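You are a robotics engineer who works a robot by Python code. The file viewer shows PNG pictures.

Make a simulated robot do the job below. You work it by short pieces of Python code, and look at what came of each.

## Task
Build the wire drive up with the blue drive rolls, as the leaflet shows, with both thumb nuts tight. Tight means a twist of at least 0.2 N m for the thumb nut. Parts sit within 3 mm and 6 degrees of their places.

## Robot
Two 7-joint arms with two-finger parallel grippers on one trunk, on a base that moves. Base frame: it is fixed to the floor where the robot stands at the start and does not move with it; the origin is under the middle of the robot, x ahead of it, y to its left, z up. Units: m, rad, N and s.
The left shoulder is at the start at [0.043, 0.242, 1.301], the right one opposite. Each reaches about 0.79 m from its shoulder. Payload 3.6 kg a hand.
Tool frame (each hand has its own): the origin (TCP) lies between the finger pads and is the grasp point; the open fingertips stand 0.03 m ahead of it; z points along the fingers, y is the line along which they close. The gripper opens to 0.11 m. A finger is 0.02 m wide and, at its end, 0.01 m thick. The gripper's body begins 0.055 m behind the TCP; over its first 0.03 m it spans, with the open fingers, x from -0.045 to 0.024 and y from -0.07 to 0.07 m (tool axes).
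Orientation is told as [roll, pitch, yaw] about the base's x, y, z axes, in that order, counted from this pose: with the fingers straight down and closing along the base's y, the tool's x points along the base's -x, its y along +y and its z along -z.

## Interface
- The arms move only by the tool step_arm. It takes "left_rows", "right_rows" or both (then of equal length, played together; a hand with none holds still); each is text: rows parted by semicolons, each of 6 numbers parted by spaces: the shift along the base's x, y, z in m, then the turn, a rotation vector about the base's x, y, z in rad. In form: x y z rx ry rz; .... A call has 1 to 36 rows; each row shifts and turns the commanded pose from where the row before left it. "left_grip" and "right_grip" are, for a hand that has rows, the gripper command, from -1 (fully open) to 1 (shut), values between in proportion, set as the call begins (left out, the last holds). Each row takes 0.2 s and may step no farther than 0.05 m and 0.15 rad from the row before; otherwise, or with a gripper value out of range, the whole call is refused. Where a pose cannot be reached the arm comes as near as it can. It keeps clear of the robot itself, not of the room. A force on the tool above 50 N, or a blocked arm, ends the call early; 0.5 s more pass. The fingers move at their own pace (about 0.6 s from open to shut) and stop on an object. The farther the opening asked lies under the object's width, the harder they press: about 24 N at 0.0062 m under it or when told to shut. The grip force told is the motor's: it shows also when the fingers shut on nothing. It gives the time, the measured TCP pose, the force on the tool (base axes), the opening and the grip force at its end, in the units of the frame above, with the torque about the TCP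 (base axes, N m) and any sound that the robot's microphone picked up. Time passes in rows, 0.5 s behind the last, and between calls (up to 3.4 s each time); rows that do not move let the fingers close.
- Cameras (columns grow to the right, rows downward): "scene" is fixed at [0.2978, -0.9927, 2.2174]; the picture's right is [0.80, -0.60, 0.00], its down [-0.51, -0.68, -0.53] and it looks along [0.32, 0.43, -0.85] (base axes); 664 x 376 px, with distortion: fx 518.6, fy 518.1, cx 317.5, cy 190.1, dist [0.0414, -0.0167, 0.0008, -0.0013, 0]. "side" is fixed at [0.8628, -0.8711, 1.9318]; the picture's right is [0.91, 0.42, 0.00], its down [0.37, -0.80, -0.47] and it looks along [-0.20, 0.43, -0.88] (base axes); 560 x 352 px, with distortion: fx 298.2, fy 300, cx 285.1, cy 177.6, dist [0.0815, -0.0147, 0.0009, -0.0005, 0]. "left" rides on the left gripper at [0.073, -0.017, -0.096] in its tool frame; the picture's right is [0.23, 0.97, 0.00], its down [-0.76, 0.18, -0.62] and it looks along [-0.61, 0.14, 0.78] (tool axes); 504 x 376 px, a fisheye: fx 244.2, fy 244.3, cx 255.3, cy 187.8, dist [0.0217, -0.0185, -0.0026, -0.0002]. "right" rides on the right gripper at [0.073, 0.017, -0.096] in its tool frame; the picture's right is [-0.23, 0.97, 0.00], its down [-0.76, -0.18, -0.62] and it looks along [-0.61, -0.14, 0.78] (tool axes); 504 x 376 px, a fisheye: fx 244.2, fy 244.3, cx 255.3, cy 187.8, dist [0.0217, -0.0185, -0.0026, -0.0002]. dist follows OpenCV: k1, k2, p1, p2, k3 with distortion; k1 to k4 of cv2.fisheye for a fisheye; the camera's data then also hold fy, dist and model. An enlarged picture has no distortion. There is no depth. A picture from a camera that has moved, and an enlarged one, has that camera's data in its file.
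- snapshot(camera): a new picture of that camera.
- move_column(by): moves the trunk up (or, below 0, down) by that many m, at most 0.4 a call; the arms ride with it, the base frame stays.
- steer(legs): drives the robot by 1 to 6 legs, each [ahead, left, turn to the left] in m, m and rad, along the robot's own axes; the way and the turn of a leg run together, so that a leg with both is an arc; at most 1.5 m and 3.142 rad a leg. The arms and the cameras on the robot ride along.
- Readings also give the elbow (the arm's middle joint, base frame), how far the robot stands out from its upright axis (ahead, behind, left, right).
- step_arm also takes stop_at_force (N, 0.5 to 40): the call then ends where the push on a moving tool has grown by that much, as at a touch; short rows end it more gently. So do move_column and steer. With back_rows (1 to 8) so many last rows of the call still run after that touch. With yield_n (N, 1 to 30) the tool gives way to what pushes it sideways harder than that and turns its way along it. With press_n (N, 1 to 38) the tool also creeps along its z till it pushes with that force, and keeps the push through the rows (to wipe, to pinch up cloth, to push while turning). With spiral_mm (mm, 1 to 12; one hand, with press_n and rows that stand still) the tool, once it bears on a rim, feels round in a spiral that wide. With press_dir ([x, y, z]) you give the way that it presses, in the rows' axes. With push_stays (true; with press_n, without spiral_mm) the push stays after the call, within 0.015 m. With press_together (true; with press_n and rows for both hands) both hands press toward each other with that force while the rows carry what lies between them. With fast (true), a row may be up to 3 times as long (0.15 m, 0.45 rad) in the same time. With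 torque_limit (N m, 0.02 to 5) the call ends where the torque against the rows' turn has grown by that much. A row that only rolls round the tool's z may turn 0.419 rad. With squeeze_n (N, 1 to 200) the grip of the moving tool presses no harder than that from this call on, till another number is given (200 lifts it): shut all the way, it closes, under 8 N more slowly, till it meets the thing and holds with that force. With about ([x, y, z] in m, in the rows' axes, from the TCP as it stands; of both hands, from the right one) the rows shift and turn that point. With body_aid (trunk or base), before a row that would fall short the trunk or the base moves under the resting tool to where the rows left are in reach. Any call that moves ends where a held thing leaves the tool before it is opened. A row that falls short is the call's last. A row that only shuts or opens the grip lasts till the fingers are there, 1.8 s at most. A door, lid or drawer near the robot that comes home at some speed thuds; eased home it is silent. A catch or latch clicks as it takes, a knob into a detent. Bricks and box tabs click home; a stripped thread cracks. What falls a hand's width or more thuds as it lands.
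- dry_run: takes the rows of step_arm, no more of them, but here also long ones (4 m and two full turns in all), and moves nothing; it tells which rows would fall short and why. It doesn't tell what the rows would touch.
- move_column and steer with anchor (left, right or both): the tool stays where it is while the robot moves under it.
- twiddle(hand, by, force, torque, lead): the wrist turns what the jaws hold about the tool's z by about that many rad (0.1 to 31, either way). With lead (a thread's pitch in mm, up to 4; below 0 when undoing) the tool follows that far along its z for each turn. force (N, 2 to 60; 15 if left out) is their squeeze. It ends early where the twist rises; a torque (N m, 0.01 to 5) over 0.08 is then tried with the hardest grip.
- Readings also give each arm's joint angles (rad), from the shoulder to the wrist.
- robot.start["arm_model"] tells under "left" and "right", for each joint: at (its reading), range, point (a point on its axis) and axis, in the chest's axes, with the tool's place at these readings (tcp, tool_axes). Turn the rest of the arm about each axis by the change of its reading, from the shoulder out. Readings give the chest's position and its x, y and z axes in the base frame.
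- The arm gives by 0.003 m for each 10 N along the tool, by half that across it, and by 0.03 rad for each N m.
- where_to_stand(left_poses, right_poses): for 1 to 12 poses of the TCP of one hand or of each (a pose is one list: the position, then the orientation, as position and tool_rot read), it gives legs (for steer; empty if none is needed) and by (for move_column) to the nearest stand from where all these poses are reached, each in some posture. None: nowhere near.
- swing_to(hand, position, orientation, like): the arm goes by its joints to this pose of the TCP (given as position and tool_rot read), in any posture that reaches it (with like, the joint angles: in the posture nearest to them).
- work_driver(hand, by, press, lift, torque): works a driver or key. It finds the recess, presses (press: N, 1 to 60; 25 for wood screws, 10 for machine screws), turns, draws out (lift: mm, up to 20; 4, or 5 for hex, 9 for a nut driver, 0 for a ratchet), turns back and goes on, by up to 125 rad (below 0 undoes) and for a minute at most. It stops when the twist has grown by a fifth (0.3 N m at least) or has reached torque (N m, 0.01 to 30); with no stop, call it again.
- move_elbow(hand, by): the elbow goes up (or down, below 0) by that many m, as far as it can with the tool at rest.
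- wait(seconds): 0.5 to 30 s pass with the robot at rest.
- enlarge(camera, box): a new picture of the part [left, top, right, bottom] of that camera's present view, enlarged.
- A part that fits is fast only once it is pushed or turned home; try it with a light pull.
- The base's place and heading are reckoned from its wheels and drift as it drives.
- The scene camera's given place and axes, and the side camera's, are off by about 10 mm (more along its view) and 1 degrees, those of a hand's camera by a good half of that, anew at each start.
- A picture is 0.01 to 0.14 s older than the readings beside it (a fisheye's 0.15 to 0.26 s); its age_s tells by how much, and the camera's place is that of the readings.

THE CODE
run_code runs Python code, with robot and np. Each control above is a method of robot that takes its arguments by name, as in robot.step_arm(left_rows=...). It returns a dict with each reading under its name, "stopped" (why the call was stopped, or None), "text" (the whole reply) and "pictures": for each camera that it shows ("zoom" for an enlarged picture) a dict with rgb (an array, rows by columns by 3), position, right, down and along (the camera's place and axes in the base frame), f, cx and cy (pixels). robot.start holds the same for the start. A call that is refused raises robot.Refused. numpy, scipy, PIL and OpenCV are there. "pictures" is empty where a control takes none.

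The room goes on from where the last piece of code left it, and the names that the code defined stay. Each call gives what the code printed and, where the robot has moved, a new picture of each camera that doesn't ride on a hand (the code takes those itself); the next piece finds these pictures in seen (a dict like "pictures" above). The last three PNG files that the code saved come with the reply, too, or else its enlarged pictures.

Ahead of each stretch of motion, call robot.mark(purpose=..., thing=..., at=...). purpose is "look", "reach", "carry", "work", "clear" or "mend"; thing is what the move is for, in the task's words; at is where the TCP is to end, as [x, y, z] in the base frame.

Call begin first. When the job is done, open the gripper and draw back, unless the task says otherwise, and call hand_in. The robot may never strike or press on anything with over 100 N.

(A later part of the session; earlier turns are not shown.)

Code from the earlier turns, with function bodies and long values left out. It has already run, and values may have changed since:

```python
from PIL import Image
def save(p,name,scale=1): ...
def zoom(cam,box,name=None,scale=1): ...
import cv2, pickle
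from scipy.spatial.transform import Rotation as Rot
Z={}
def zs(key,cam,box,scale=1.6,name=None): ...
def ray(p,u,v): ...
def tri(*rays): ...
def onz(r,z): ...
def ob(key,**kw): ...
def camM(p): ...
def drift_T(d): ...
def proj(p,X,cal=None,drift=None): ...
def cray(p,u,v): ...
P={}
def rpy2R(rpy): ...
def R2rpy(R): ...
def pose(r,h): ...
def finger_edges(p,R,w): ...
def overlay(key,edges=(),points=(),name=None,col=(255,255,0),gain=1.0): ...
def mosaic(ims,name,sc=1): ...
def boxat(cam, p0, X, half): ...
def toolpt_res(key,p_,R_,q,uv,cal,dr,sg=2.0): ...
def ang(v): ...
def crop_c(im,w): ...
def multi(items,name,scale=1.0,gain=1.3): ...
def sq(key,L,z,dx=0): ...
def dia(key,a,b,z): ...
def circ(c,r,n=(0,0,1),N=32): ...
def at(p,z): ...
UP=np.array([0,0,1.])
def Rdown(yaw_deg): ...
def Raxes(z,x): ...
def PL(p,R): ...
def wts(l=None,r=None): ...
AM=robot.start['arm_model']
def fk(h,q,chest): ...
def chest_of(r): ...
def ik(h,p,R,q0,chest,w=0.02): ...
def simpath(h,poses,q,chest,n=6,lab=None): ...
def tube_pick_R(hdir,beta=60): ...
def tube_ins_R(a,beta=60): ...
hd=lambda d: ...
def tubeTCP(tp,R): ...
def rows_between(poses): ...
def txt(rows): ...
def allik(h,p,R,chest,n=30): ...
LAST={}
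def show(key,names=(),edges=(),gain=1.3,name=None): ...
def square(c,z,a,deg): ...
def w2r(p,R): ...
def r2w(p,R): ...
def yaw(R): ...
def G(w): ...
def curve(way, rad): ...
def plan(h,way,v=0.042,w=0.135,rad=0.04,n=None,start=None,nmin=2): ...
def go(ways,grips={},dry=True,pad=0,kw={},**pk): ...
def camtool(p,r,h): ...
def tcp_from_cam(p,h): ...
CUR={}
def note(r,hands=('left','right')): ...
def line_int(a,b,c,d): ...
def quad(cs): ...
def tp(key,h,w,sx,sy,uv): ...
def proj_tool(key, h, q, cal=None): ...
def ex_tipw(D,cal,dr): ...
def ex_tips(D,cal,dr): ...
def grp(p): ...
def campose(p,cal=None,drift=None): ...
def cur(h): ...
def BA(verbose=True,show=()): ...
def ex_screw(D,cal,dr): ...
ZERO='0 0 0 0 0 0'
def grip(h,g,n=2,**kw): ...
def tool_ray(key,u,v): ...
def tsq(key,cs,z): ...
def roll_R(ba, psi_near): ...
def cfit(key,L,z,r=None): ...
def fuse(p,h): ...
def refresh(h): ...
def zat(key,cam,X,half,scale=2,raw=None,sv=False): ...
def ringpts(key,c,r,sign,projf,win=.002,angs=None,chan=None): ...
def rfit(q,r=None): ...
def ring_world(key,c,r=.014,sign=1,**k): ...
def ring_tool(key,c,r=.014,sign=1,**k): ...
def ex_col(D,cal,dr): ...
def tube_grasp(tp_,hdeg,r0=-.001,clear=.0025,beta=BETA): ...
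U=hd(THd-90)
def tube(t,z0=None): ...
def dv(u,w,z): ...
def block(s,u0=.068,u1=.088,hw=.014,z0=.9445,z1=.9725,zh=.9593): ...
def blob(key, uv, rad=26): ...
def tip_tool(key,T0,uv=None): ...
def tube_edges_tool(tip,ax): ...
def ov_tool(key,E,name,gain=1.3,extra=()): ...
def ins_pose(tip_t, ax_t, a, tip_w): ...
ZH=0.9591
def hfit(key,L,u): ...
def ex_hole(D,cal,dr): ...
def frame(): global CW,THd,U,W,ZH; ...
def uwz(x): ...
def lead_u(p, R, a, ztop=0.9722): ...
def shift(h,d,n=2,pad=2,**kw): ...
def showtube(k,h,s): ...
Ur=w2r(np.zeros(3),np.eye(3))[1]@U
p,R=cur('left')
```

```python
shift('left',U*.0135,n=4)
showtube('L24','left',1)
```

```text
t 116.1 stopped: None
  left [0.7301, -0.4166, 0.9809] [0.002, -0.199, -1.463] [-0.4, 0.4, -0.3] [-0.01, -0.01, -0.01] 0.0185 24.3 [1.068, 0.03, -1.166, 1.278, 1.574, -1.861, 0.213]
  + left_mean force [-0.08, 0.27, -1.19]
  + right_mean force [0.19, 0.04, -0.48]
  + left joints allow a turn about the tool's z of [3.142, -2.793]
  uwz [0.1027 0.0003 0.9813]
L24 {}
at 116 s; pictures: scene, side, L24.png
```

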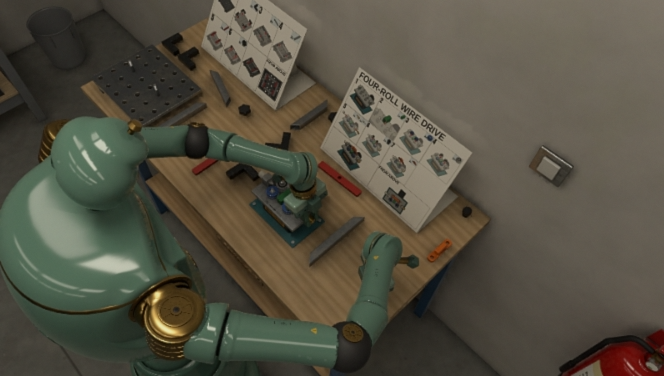

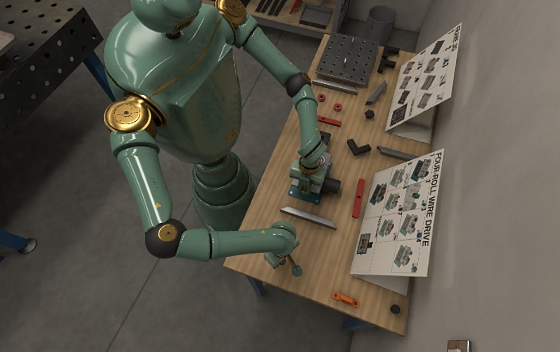

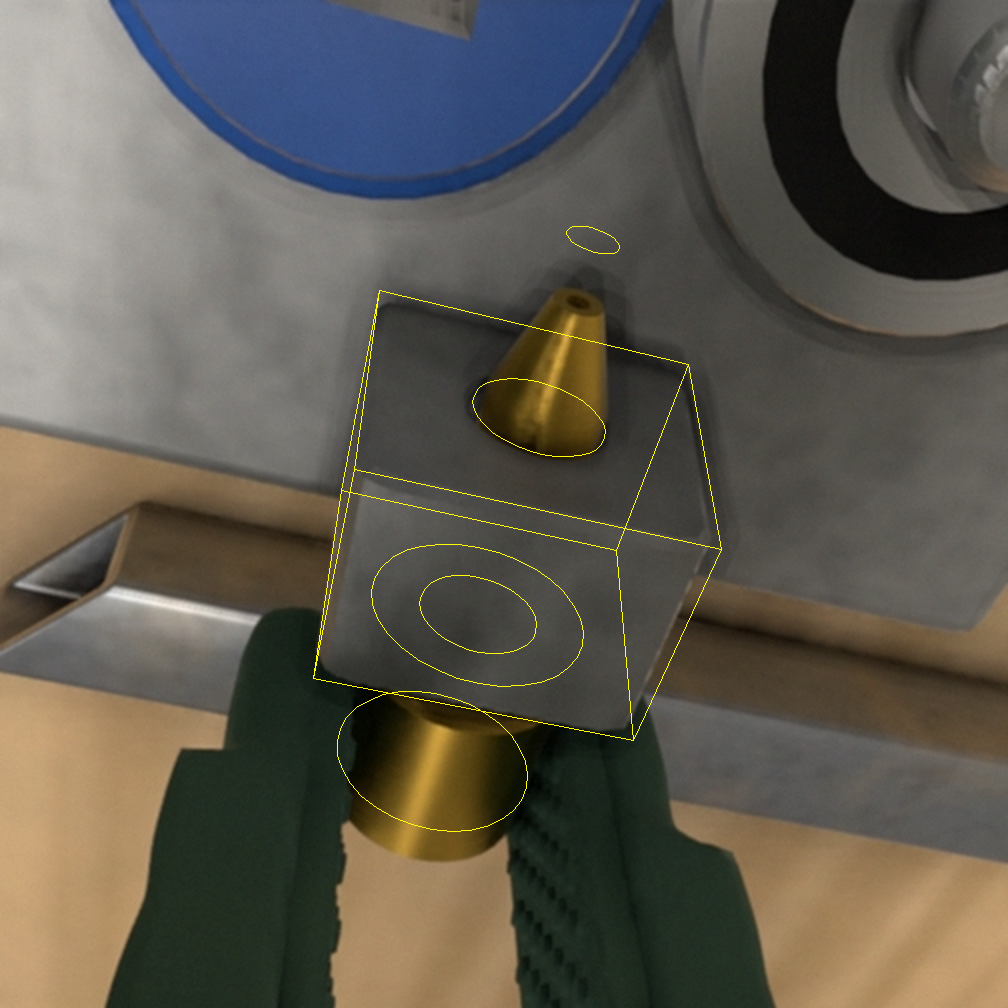

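```python
def leaf(a,b): # a: 0 left..1 right, b: 0 bottom..1 top
    return (P['lfFL']*(1-a)+P['lfFR']*a)*(1-b)+(P['lfTL']*(1-a)+P['lfTR']*a)*b
def rectify(key,a0,a1,b0,b1,name,px=2600,gain=1.5):
    p=Z[key]; Wd=int((a1-a0)*px); Hd=int((b1-b0)*px*.707)
    A,B=np.meshgrid(np.linspace(a0,a1,Wd),np.linspace(b1,b0,Hd)); X=leaf(A[...,None],B[...,None]); uv=(proj(p,X)+.5)/p['scale']-.5
    im=cv2.remap(np.asarray(p['rgb']).astype('uint8'),uv[...,0].astype('f4'),uv[...,1].astype('f4'),cv2.INTER_CUBIC)
    im=Image.fromarray(np.clip(im*gain,0,255).astype('uint8')); im.save(name); return im
zat('lf5','scene',leaf(.14,.45),22,1); rectify('lf5',0,.3,.28,.62,'a.png',3400)
zat('lf6','scene',leaf(.38,.45),22,1); rectify('lf6',.24,.54,.28,.62,'b.png',3400)
zat('lf7','scene',leaf(.26,.17),26,1); rectify('lf7',.08,.46,0.0,.34,'c.png',2800)
mosaic([Image.fromarray(CUR[h]['rgb']) for h in('left','right')],'h0.png'); 
for n in 'abc': Image.open(n+'.png').save(n+'.png')
```

```text
at 116 s; pictures: a.png, b.png, c.png
```

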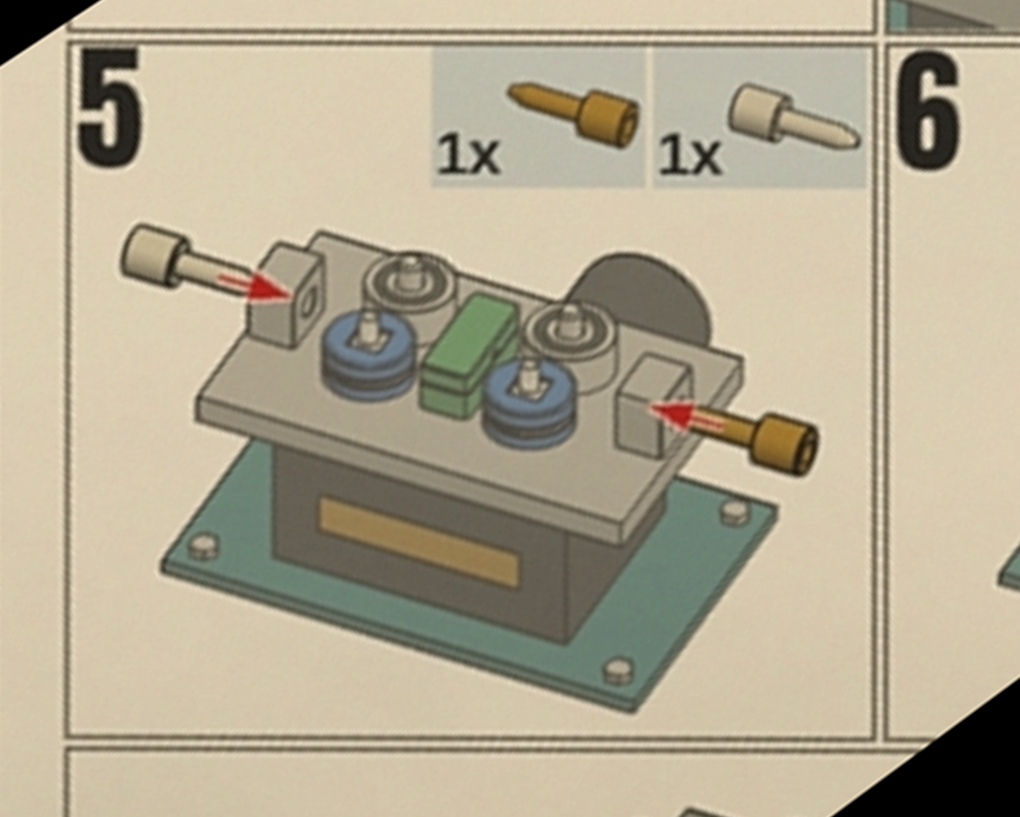

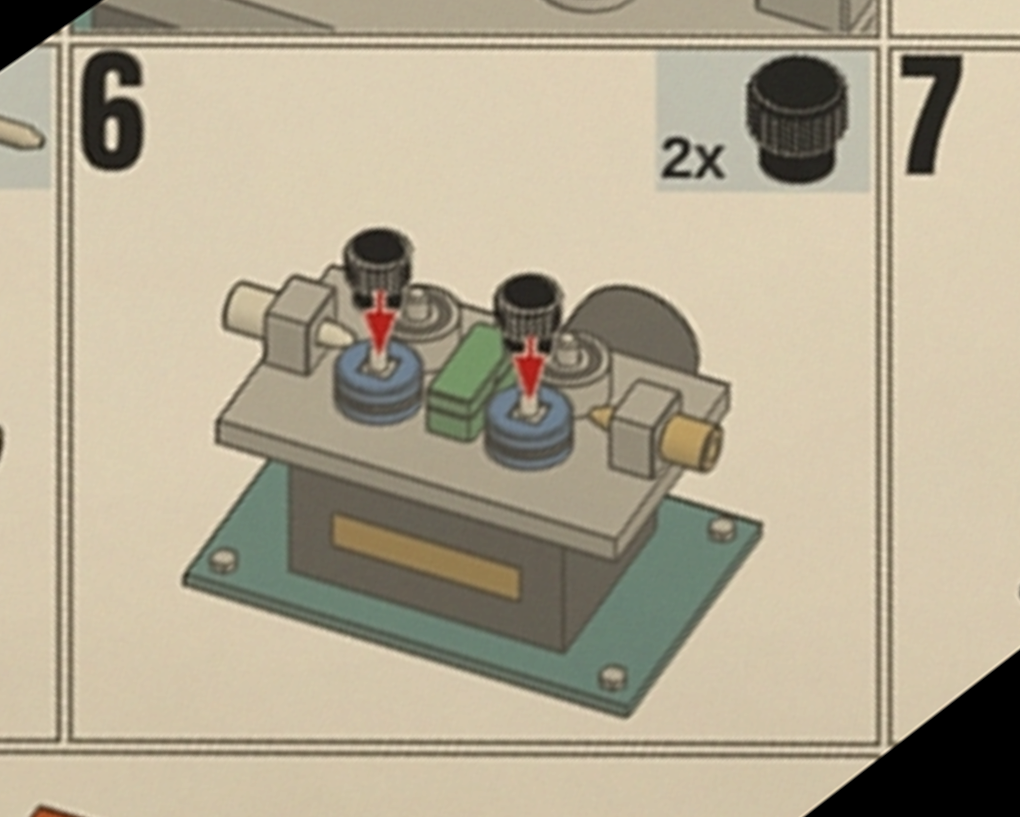

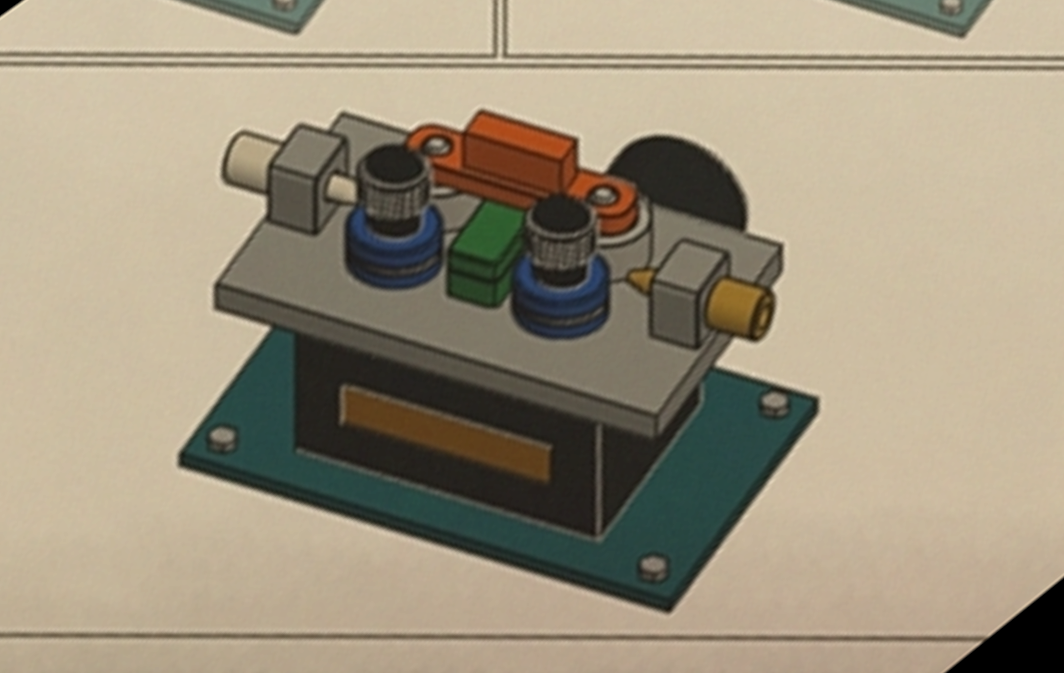

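```python
p,R=cur('left')
go({'left':[(p-U*.009,R)]},v=.003,kw=dict(stop_at_force=5))
print(uwz(cur('left')[0]))
showtube('L25','left',1)
zat('R34','right',P['nut1'],55); show('R34',['nut1'],circ(P['nut1'],.013),gain=2)
```

```text
t 117.7 stopped: stopped in row 5 (left hand): the force on the tool changed by as much as was asked; the commanded pose now lies on the row's line, as far along as the tool got
  left [0.7289, -0.4107, 0.981] [0.003, -0.204, -1.462] [1.2, -1.3, -1.6] [-0.07, -0.04, 0.0] 0.0185 23.7 [1.061, 0.052, -1.164, 1.307, 1.578, -1.861, 0.215]
  + left joints allow a turn about the tool's z of [3.142, -2.793]
  + stopped in row 5 (left hand) the force on the tool changed by as much as was asked; the commanded pose now lies on the row's line, as far along as the tool got
   left rows 5 err mm [-0.1 -3.2  0.9] deg [-0.46 -0.03 -0.03]
[ 0.0968 -0.0002  0.9821]
L25 {}
R34 {'nut1': (523, 552)}
at 118 s; pictures: scene, side, L25.png, R34.png
```

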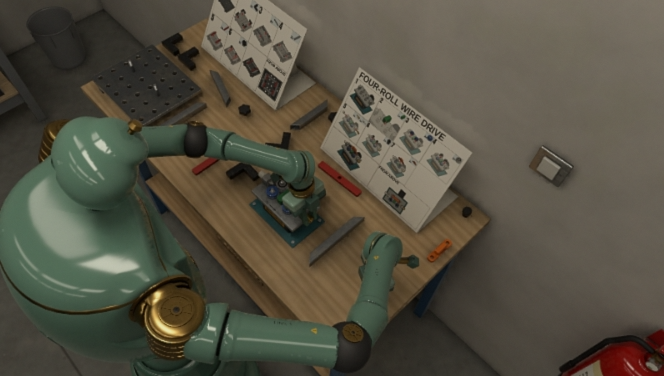

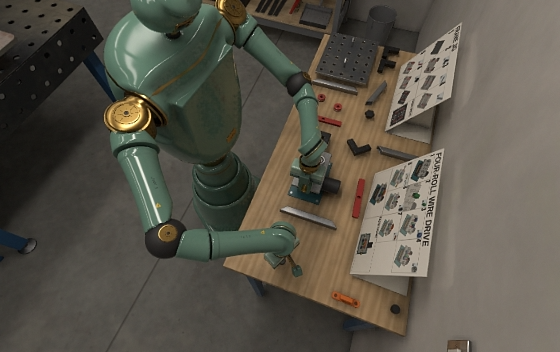

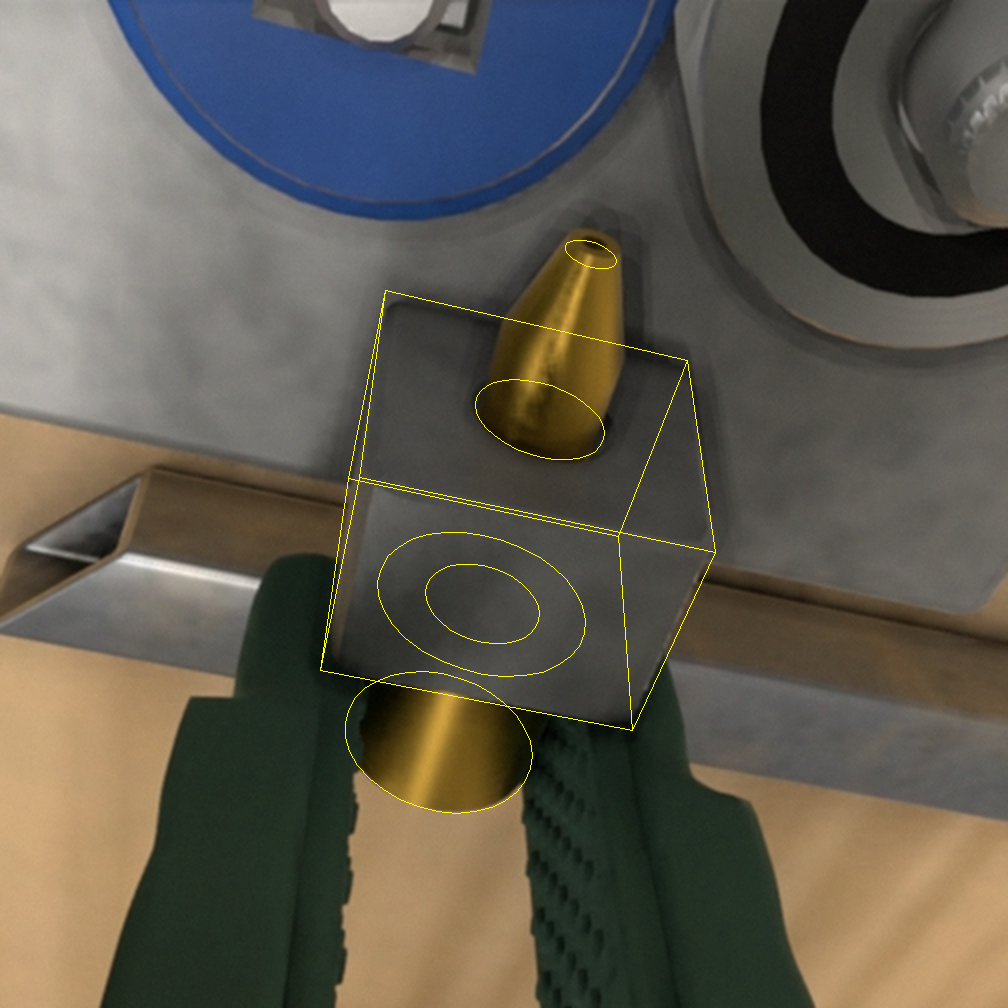

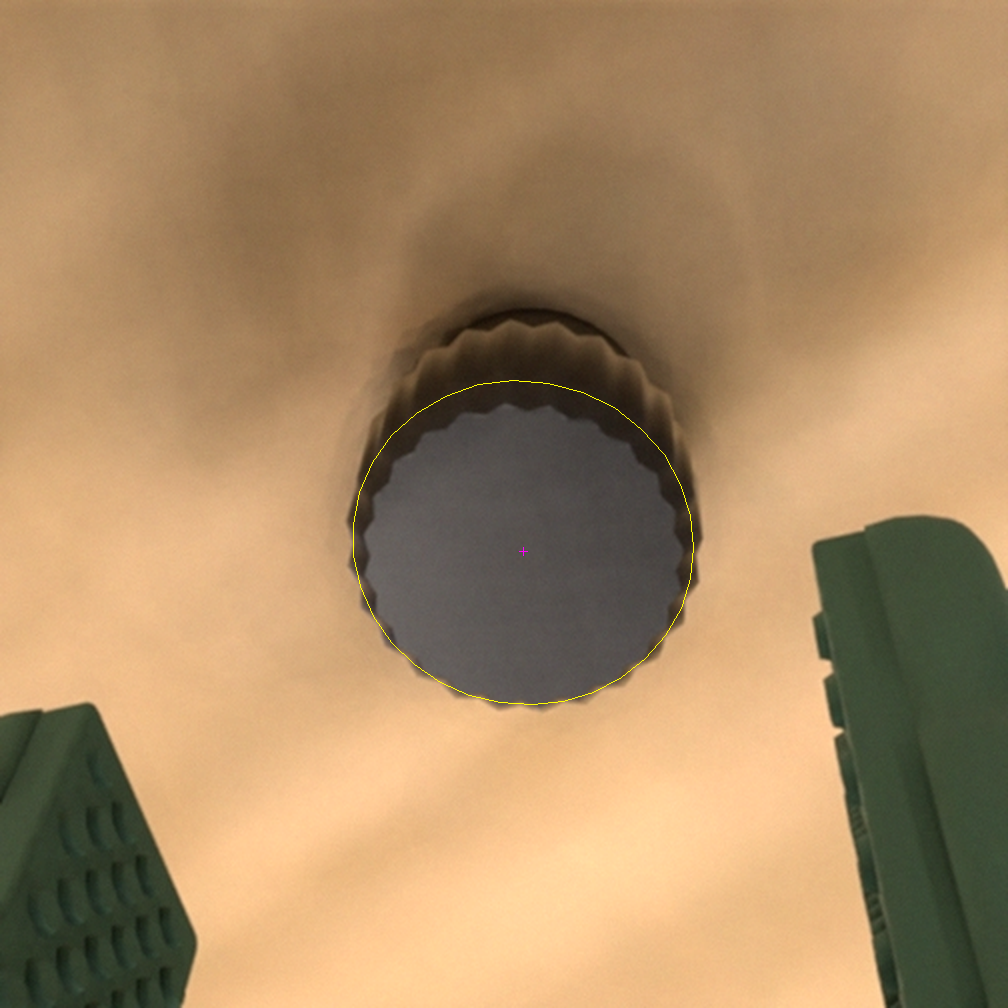

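```python
OR=(P['orA']+P['orB'])/2; AX=(P['axleIN']+P['axleOUT'])/2; print(OR,P['nut2'],ang(P['orB']-P['orA']))
def W2(p,R): return w2r(p,R)
for psn,pso in((96,6),(-84,186),(30,6)):
    ps=[W2(at(P['nut2'],.9),Rdown(psn)),W2(at(P['nut2'],1.0),Rdown(psn)),W2(at(OR,.895),Rdown(pso)),W2(at(P['shaftOUT'],1.0),Rdown(psn)),W2(at(AX,1.0),Rdown(96)),W2(at(AX,1.06),Rdown(96))]
    print('right'); wts(r=ps); print('left'); wts(l=ps)
mosaic([Image.fromarray(CUR[h]['rgb']) for h in('left','right')],'h0.png',1.5)
zs('fl','side',[100,200,560,352],1.8); zs('fl2','scene',[330,180,664,376],1.5)
```

```text
[ 0.9972 -0.6778  0.8682] [ 1.1465 -0.6359  0.8864] 5.676270574585129
right
legs: [[0.075, -0.3, 0.0], [0.0, 0.0, 1.047]]
by: -0.2
left
legs: [[0.6, -0.6, 0.0]]
by: 0.0
right
legs: [[0.075, -0.3, 0.0], [0.0, 0.0, 1.047]]
by: -0.2
left
legs: [[0.6, -0.6, 0.0]]
by: 0.0
right
legs: [[0.075, -0.3, 0.0], [0.0, 0.0, 1.047]]
by: -0.2
left
legs: [[0.6, -0.6, 0.0]]
by: 0.0
at 118 s; pictures: scene, side, h0.png, fl.png, fl2.png
```

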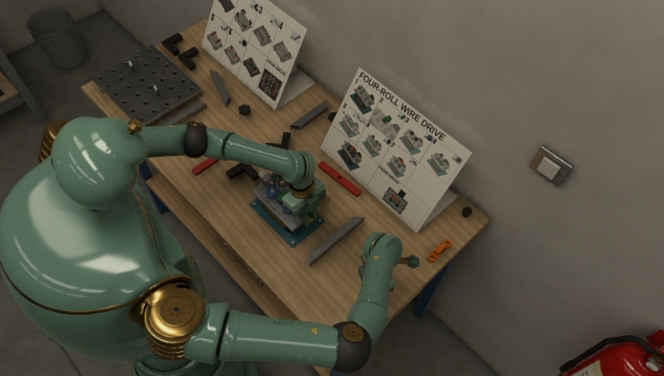

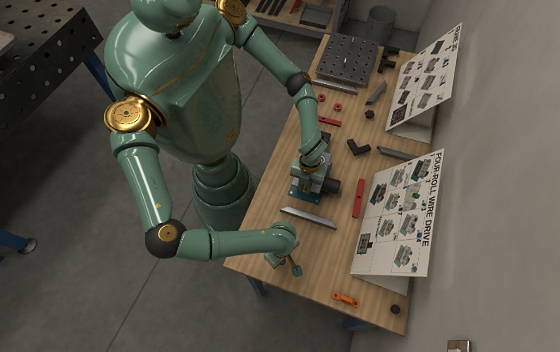

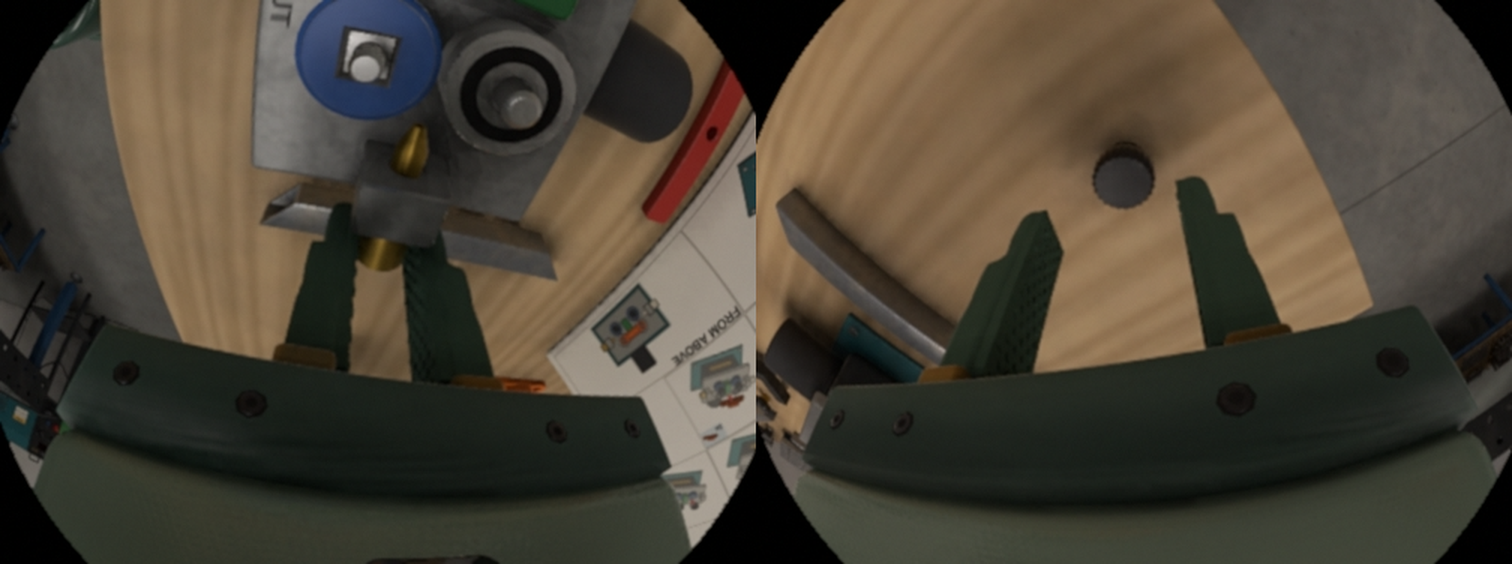

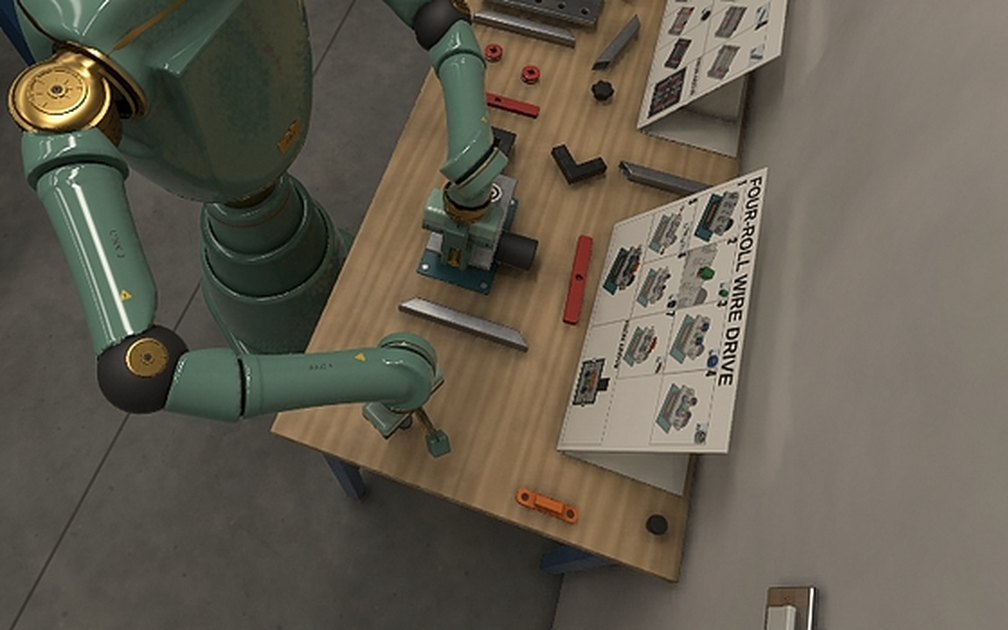

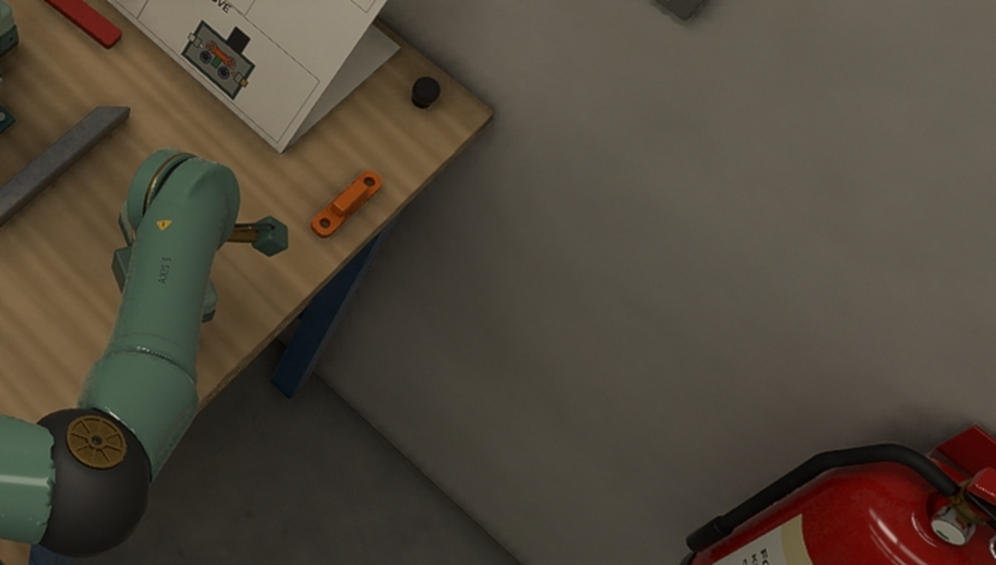

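```python
import inspect
print(LAST.keys() if isinstance(LAST,dict) else type(LAST))
for h in ('left','right'):
    p,R=cur(h); print(h,p,uwz(p),yaw(R),R[:,2])
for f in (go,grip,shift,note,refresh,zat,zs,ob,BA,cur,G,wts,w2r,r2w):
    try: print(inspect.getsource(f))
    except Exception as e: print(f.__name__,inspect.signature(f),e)
print({k:np.round(v,4) for k,v in P.items()})
```

```text
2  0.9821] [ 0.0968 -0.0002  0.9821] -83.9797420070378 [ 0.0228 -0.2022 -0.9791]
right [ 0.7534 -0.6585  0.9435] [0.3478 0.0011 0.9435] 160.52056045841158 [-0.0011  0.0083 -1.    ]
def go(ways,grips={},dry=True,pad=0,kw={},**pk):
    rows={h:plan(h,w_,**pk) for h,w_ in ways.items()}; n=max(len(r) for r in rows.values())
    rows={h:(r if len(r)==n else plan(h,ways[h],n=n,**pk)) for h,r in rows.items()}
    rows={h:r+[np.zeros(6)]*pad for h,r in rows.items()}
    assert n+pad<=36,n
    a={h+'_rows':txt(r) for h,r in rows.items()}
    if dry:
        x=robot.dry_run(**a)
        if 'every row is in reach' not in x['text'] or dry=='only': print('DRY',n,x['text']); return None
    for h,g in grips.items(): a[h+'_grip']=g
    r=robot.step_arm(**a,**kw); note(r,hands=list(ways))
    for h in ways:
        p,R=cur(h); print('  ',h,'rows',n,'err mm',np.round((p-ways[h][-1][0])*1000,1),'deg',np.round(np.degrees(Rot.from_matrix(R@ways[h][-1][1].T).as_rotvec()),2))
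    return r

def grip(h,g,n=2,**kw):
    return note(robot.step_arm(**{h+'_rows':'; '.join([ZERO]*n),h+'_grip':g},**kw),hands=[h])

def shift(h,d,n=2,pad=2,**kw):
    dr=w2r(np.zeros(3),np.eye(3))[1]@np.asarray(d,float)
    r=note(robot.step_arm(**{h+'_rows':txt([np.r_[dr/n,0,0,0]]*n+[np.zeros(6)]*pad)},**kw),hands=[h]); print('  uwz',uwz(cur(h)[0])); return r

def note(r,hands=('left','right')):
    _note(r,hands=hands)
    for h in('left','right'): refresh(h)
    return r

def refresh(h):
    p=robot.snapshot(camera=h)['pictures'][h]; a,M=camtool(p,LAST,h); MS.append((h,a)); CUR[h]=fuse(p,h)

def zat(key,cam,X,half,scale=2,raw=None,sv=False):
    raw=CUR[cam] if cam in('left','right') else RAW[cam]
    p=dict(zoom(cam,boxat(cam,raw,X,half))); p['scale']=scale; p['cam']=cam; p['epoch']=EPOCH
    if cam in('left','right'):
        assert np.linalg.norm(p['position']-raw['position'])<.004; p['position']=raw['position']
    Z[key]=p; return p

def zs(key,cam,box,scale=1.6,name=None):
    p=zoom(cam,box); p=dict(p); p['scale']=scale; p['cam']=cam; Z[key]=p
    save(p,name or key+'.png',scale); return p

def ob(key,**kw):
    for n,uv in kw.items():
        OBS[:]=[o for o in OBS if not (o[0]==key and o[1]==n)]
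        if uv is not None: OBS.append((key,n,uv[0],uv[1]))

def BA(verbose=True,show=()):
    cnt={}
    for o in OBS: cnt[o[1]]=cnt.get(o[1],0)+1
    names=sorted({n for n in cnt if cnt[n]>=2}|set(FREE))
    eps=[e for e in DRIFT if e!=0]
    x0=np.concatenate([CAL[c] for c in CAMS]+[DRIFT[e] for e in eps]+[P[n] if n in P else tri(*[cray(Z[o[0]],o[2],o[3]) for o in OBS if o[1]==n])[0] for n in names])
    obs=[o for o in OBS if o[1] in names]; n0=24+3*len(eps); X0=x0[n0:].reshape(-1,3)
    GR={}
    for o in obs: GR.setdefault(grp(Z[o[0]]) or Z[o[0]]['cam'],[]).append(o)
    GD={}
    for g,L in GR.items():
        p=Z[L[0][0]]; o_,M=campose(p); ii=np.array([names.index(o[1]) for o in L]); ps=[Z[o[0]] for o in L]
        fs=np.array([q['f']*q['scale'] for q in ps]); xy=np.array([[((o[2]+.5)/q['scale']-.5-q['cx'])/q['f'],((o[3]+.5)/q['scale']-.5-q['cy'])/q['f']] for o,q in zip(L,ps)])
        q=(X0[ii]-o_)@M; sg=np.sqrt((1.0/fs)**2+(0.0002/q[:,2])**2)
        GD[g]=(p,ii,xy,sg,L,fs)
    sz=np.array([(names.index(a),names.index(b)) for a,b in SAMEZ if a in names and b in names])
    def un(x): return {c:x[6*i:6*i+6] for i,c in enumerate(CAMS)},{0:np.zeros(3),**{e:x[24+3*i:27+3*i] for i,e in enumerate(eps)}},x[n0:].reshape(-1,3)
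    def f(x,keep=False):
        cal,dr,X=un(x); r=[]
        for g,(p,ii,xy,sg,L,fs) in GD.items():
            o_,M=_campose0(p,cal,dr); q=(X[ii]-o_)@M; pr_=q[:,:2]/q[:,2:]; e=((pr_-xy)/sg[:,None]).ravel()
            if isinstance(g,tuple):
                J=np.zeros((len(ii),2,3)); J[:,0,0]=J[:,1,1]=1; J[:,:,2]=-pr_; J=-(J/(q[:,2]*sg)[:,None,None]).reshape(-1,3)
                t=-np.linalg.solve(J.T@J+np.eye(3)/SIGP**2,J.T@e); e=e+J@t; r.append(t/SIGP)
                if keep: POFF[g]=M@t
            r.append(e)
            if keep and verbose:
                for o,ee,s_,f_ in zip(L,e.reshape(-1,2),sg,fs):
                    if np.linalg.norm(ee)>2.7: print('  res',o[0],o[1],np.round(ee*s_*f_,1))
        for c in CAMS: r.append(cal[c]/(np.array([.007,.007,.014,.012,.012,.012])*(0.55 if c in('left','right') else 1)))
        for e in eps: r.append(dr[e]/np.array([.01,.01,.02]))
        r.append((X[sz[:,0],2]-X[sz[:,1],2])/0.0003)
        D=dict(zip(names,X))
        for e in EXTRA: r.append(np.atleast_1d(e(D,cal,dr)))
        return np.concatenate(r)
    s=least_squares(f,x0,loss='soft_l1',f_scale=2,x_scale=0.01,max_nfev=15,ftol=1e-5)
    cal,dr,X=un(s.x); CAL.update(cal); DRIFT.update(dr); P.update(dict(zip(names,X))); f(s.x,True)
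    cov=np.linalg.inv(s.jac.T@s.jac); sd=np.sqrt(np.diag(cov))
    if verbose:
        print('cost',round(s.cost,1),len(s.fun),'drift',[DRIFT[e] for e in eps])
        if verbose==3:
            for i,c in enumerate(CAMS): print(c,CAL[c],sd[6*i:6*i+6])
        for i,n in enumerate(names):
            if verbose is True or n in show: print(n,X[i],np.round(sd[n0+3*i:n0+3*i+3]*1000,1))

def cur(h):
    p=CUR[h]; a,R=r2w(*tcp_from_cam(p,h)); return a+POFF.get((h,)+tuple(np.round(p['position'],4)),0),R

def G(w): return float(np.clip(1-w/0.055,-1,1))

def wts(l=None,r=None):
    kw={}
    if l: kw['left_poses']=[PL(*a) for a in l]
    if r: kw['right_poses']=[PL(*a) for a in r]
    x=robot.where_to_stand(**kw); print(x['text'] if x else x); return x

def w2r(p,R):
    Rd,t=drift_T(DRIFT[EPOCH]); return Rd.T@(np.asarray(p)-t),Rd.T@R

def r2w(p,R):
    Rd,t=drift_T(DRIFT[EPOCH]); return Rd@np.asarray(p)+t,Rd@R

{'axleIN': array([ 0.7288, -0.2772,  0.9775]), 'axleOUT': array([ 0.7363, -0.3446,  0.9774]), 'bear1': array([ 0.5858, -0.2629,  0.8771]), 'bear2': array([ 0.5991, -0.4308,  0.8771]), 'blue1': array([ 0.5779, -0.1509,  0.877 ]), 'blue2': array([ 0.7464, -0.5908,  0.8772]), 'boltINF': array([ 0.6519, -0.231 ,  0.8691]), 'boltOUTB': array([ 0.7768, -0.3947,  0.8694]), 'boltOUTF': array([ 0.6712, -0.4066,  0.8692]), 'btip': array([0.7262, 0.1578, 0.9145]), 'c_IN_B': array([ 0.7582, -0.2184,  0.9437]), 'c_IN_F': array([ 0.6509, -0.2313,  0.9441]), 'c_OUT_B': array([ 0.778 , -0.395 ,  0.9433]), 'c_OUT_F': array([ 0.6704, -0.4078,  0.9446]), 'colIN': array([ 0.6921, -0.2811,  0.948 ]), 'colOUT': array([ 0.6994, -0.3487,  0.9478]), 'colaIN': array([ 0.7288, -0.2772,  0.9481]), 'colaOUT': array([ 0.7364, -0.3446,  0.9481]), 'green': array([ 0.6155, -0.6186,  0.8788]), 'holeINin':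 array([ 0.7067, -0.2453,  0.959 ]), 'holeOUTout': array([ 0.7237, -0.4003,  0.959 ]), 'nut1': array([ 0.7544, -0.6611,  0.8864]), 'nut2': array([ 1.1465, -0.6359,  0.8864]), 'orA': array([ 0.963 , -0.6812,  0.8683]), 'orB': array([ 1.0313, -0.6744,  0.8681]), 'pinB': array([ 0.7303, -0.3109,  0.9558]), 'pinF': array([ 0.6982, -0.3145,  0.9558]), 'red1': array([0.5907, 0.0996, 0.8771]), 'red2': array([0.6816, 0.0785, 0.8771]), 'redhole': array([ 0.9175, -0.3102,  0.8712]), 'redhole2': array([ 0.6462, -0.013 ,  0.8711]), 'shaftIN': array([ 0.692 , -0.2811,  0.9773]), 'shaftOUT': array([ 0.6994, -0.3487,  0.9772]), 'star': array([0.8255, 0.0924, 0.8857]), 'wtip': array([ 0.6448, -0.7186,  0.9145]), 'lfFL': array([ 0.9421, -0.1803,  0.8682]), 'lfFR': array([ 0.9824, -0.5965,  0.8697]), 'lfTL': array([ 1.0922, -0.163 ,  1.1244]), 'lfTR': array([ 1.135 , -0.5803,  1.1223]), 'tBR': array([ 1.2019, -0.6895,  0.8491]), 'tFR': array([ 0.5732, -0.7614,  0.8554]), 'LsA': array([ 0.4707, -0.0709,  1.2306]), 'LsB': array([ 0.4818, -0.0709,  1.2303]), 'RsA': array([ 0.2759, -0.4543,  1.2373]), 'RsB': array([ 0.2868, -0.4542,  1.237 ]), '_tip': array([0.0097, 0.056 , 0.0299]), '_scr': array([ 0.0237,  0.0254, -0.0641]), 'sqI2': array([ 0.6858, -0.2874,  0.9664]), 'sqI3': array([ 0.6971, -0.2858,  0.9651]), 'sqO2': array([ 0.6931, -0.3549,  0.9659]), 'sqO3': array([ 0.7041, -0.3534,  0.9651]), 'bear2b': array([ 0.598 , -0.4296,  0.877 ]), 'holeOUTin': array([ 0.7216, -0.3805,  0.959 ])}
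at 118 s; pictures: none, as the robot has not moved
```

```python
p,R=cur('left')
LP=np.array([0.585,-0.02,1.13])
way=[(p+[0,0,.085],R),(LP,Rdown(0))]
go({'left':way},dry='only',v=.035)
print(LAST['text'])
```

```text
DRY 17 every row is in reach
time: 117.7
left_position: [0.7289, -0.4107, 0.981]
left_tool_rot: [0.003, -0.204, -1.462]
left_contact_force: [1.2, -1.3, -1.6]
left_wrist_torque: [-0.07, -0.04, 0.0]
left_grip_width: 0.0185
left_finger_force: 23.7
left_joint angles: [1.061, 0.052, -1.164, 1.307, 1.578, -1.861, 0.215]
left_elbow: [0.5669, -0.1312, 1.142]
right_position: [0.758, -0.6603, 0.9433]
right_tool_rot: [-0.008, -0.004, 2.804]
right_contact_force: [-0.5, 1.1, 0.4]
right_wrist_torque: [0.04, 0.0, -0.02]
right_grip_width: 0.0457
right_finger_force: 0.1
right_joint angles: [1.403, 0.792, -1.752, 1.422, -2.089, 1.424, 0.593]
right_elbow: [0.5275, -0.8023, 1.2424]
left joints allow a turn about the tool's z of: [3.142, -2.793]
trunk travel left (down, up): [-0.416, 0.347]
robot x, y, heading: [0.2538, -0.3596, -0.003]
stands out: [0.594, 0.31, 0.306, 0.514]
chest position: [0.278, -0.3605, 1.3024]
chest axes: [[0.9979, -0.0012, -0.0646], [0.0013, 1.0, 0.0004], [0.0646, -0.0005, 0.9979]]
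stopped in row 5 (left hand): the force on the tool changed by as much as was asked; the commanded pose now lies on the row's line, as far along as the tool got
at 118 s; pictures: scene, side
```

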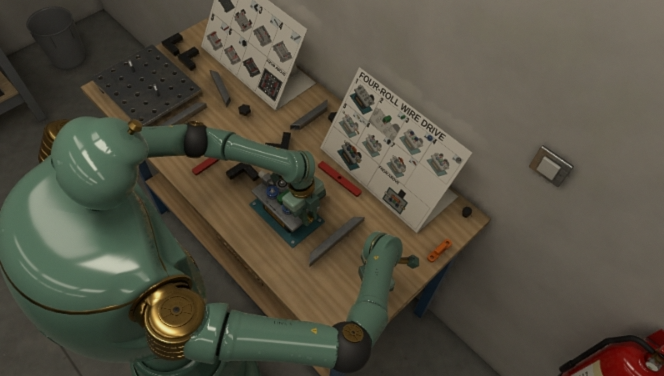

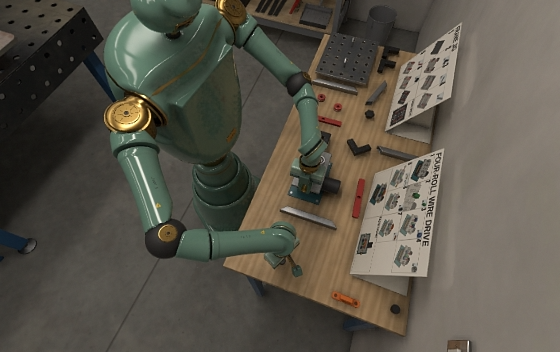

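```python
ch=chest_of(LAST); q=np.array(LAST['left_joint angles'])
print(np.round(AM['left']['range'],2))
q1=simpath('left',[w2r(*a) for a in way],q,ch)
def chestB(x,y,hdg,dz=0):
    b=np.array(LAST['robot x, y, heading']); Rz=Rot.from_euler('z',np.radians(hdg)-b[2]).as_matrix()
    return np.array([x,y,dz])+Rz@(ch[0]-[b[0],b[1],0]),Rz@ch[1]
for (bx,by,hh) in [(0.79,-1.07,0),(0.79,-1.07,20),(0.78,-1.08,35)]:
    print(bx,by,hh)
    cb=chestB(bx,by,hh)
    n2=P['nut2']; sO=P['shaftOUT']
    simpath('left',[(at(n2,1.0)+[-.03,-.03,0],Rdown(20)),(at(n2,.9),Rdown(20)),(at(n2,1.0)+[-.03,-.03,0],Rdown(20)),(at(sO,1.06),Rdown(20)),(at(sO,1.006),Rdown(20)),(at(sO,1.006),Rdown(-80)),(at(sO,1.06),Rdown(0)),(at(OR,.95),Rdown(5.7)),(at(OR,.9),Rdown(5.7)),(at(OR,1.0),Rdown(5.7)),(at(AX,1.05),Rdown(-83.7)),(at(AX,1.0),Rdown(-83.7))],q1,cb)
```

```text
[[-1.15  2.97]
 [-0.4   2.57]
 [-2.57  2.57]
 [ 0.03  2.51]
 [-2.86  2.86]
 [-2.86  2.86]
 [-3.    3.  ]]
0 [ 1.22  0.07 -1.15  1.39  1.81 -2.03  0.39] err 0.0000 0.000 elbow [ 0.59 -0.12  1.19]
1 [ 1.42  1.38 -1.27  2.27  2.29 -2.05  1.58] err 0.0000 0.000 elbow [0.38 0.18 1.29]
0.79 -1.07 0
0 [ 1.13  1.49 -1.44  2.12  1.78 -1.52  1.45] err 0.0000 0.000 elbow [ 0.88 -0.52  1.28]
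1 [ 0.99  1.31 -1.51  1.78  1.62 -1.25  1.23] err 0.0000 0.000 elbow [ 0.92 -0.53  1.24]
2 [ 1.13  1.49 -1.43  2.12  1.78 -1.52  1.45] err 0.0000 0.000 elbow [ 0.88 -0.52  1.28]
3 [ 1.47  2.46 -1.81  1.37  2.21 -1.5  -0.35] err 0.0000 0.000 elbow [ 0.61 -0.61  1.33]
4 [ 1.59  2.43 -1.95  1.32  2.11 -1.4  -0.39] err 0.0000 0.000 elbow [ 0.61 -0.6   1.3 ]
5 [ 1.83  2.49 -1.83  1.32  1.96 -1.67 -2.03] err 0.0000 0.000 elbow [ 0.61 -0.62  1.25]
6 [ 1.48  2.47 -1.81  1.37  2.2  -1.51 -0.7 ] err 0.0000 0.000 elbow [ 0.61 -0.61  1.33]
7 [ 1.5   1.72 -2.17  2.39  1.36 -1.28  1.26] err 0.0000 0.000 elbow [ 0.81 -0.52  1.29]
8 [ 1.43  1.58 -2.28  2.27  1.17 -1.08  1.32] err 0.0000 0.000 elbow [ 0.85 -0.52  1.28]
9 [ 1.54  1.83 -2.    2.49  1.58 -1.47  1.25] err 0.0000 0.000 elbow [ 0.78 -0.52  1.29]
10 [ 1.86  2.34 -1.71  1.18  2.01 -1.86 -2.02] err 0.0000 0.000 elbow [ 0.64 -0.59  1.25]
11 [ 1.98  2.34 -1.83  1.12  1.9  -1.76 -2.1 ] err 0.0000 0.000 elbow [ 0.65 -0.59  1.23]
0.79 -1.07 20
0 [ 1.19  0.91 -1.34  1.81  1.86 -1.83  1.45] err 0.0000 0.000 elbow [ 0.85 -0.55  1.22]
1 [ 1.03  0.76 -1.32  1.44  1.64 -1.59  1.14] err 0.0000 0.000 elbow [ 0.87 -0.57  1.17]
2 [ 1.2   0.91 -1.35  1.81  1.86 -1.82  1.45] err 0.0000 0.000 elbow [ 0.85 -0.55  1.22]
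3 [ 1.26  2.   -1.58  1.47  2.19 -1.47 -0.15] err 0.0000 0.000 elbow [ 0.56 -0.58  1.34]
4 [ 1.28  1.93 -1.76  1.42  2.15 -1.28 -0.23] err 0.0000 0.000 elbow [ 0.57 -0.57  1.33]
5 [ 1.55  1.96 -1.88  1.42  2.07 -1.41 -1.91] err 0.0000 0.000 elbow [ 0.56 -0.58  1.3 ]
6 [ 1.28  2.   -1.59  1.47  2.19 -1.48 -0.49] err 0.0000 0.000 elbow [ 0.56 -0.58  1.34]
7 [ 1.18  1.19 -1.64  2.17  1.58 -1.51  1.24] err 0.0000 0.000 elbow [ 0.77 -0.52  1.24]
8 [ 1.08  1.13 -1.67  2.06  1.44 -1.39  1.2 ] err 0.0000 0.000 elbow [ 0.78 -0.53  1.21]
9 [ 1.29  1.24 -1.6   2.25  1.74 -1.64  1.29] err 0.0000 0.000 elbow [ 0.76 -0.52  1.26]
10 [ 1.54  1.83 -1.72  1.25  2.15 -1.6  -1.93] err 0.0000 0.000 elbow [ 0.59 -0.56  1.3 ]
11 [ 1.52  1.77 -1.9   1.19  2.16 -1.39 -2.05] err 0.0000 0.000 elbow [ 0.61 -0.55  1.3 ]
0.78 -1.08 35
0 [ 1.25  0.47 -1.33  1.43  1.84 -1.92  1.27] err 0.0000 0.000 elbow [ 0.83 -0.61  1.2 ]
1 [ 1.13  0.28 -1.31  0.95  1.61 -1.64  0.88] err 0.0000 0.000 elbow [ 0.87 -0.65  1.16]
2 [ 1.26  0.47 -1.35  1.43  1.85 -1.9   1.27] err 0.0000 0.000 elbow [ 0.83 -0.61  1.2 ]
3 [ 1.1   1.53 -1.18  1.31  2.11 -1.71  0.03] err 0.0000 0.000 elbow [ 0.53 -0.58  1.29]
4 [ 1.01  1.48 -1.24  1.26  2.06 -1.52 -0.06] err 0.0000 0.000 elbow [ 0.54 -0.58  1.28]
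5 [ 0.97  1.48 -1.19  1.26  2.05 -1.53 -1.81] err 0.0000 0.000 elbow [ 0.54 -0.58  1.28]
6 [ 1.08  1.53 -1.16  1.31  2.11 -1.71 -0.32] err 0.0000 0.000 elbow [ 0.53 -0.58  1.29]
7 [ 1.08  0.79 -1.4   1.88  1.69 -1.78  1.12] err 0.0000 0.000 elbow [ 0.73 -0.57  1.18]
8 [ 0.99  0.75 -1.41  1.78  1.55 -1.67  1.03] err 0.0000 0.000 elbow [ 0.73 -0.59  1.16]
9 [ 1.2   0.82 -1.4   1.96  1.84 -1.87  1.2 ] err 0.0000 0.000 elbow [ 0.73 -0.56  1.21]
10 [ 1.1   1.31 -1.05  1.01  2.03 -1.82 -1.83] err 0.0000 0.000 elbow [ 0.59 -0.56  1.26]
11 [ 1.01  1.26 -1.07  0.95  1.98 -1.67 -1.93] err 0.0000 0.000 elbow [ 0.6  -0.56  1.24]
at 118 s; pictures: none, as the robot has not moved
```

```python
robot.mark(purpose='clear',thing='brass tube',at=w2r(LP,np.eye(3))[0].tolist())
grip('left',G(.04),n=2)
p,R=cur('left')
r=go({'left':[(p+[0,0,.085],R),(LP,Rdown(0))]},v=.035)
zat('S40','side',dv(0,0,.96),40); show('S40',[],block(1)+block(-1)+circ(dv(.103,0,ZH),.01,U)+circ(dv(-.103,0,ZH),.01,U),gain=1.5)
zat('C40','scene',dv(0,0,.96),55); show('C40',[],block(1)+block(-1)+circ(dv(.103,0,ZH),.01,U)+circ(dv(-.103,0,ZH),.01,U),gain=1.5)
show('R34',['nut1'],circ(P['nut1'],.014),gain=1.6)
```

```text
t 118.4 stopped: None
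  left [0.729, -0.4103, 0.9808] [0.003, -0.204, -1.462] [-0.6, 0.7, 0.2] [0.03, 0.03, 0.04] 0.0399 0.0 [1.061, 0.051, -1.162, 1.304, 1.578, -1.861, 0.213]
  + left_mean force [0.25, -0.53, -0.52]
  + right_mean force [-0.03, -0.26, -0.13]
  + left joints allow a turn about the tool's z of [3.142, -2.793]
t 122.7 stopped: None
  left [0.5871, -0.0223, 1.13] [-0.004, 0.001, 0.005] [0.2, -0.3, 0.3] [0.0, -0.01, 0.0] 0.0399 0.0 [1.414, 1.386, -1.264, 2.278, 2.288, -2.046, 1.581]
  + left joints allow a turn about the tool's z of [5.061, -1.396]
   left rows 17 err mm [-1.   0.4  0.6] deg [-0.24  0.06  0.28]
S40 {}
C40 {}
R34 {'nut1': (523, 552)}
at 123 s; pictures: scene, side, S40.png, C40.png, R34.png
```

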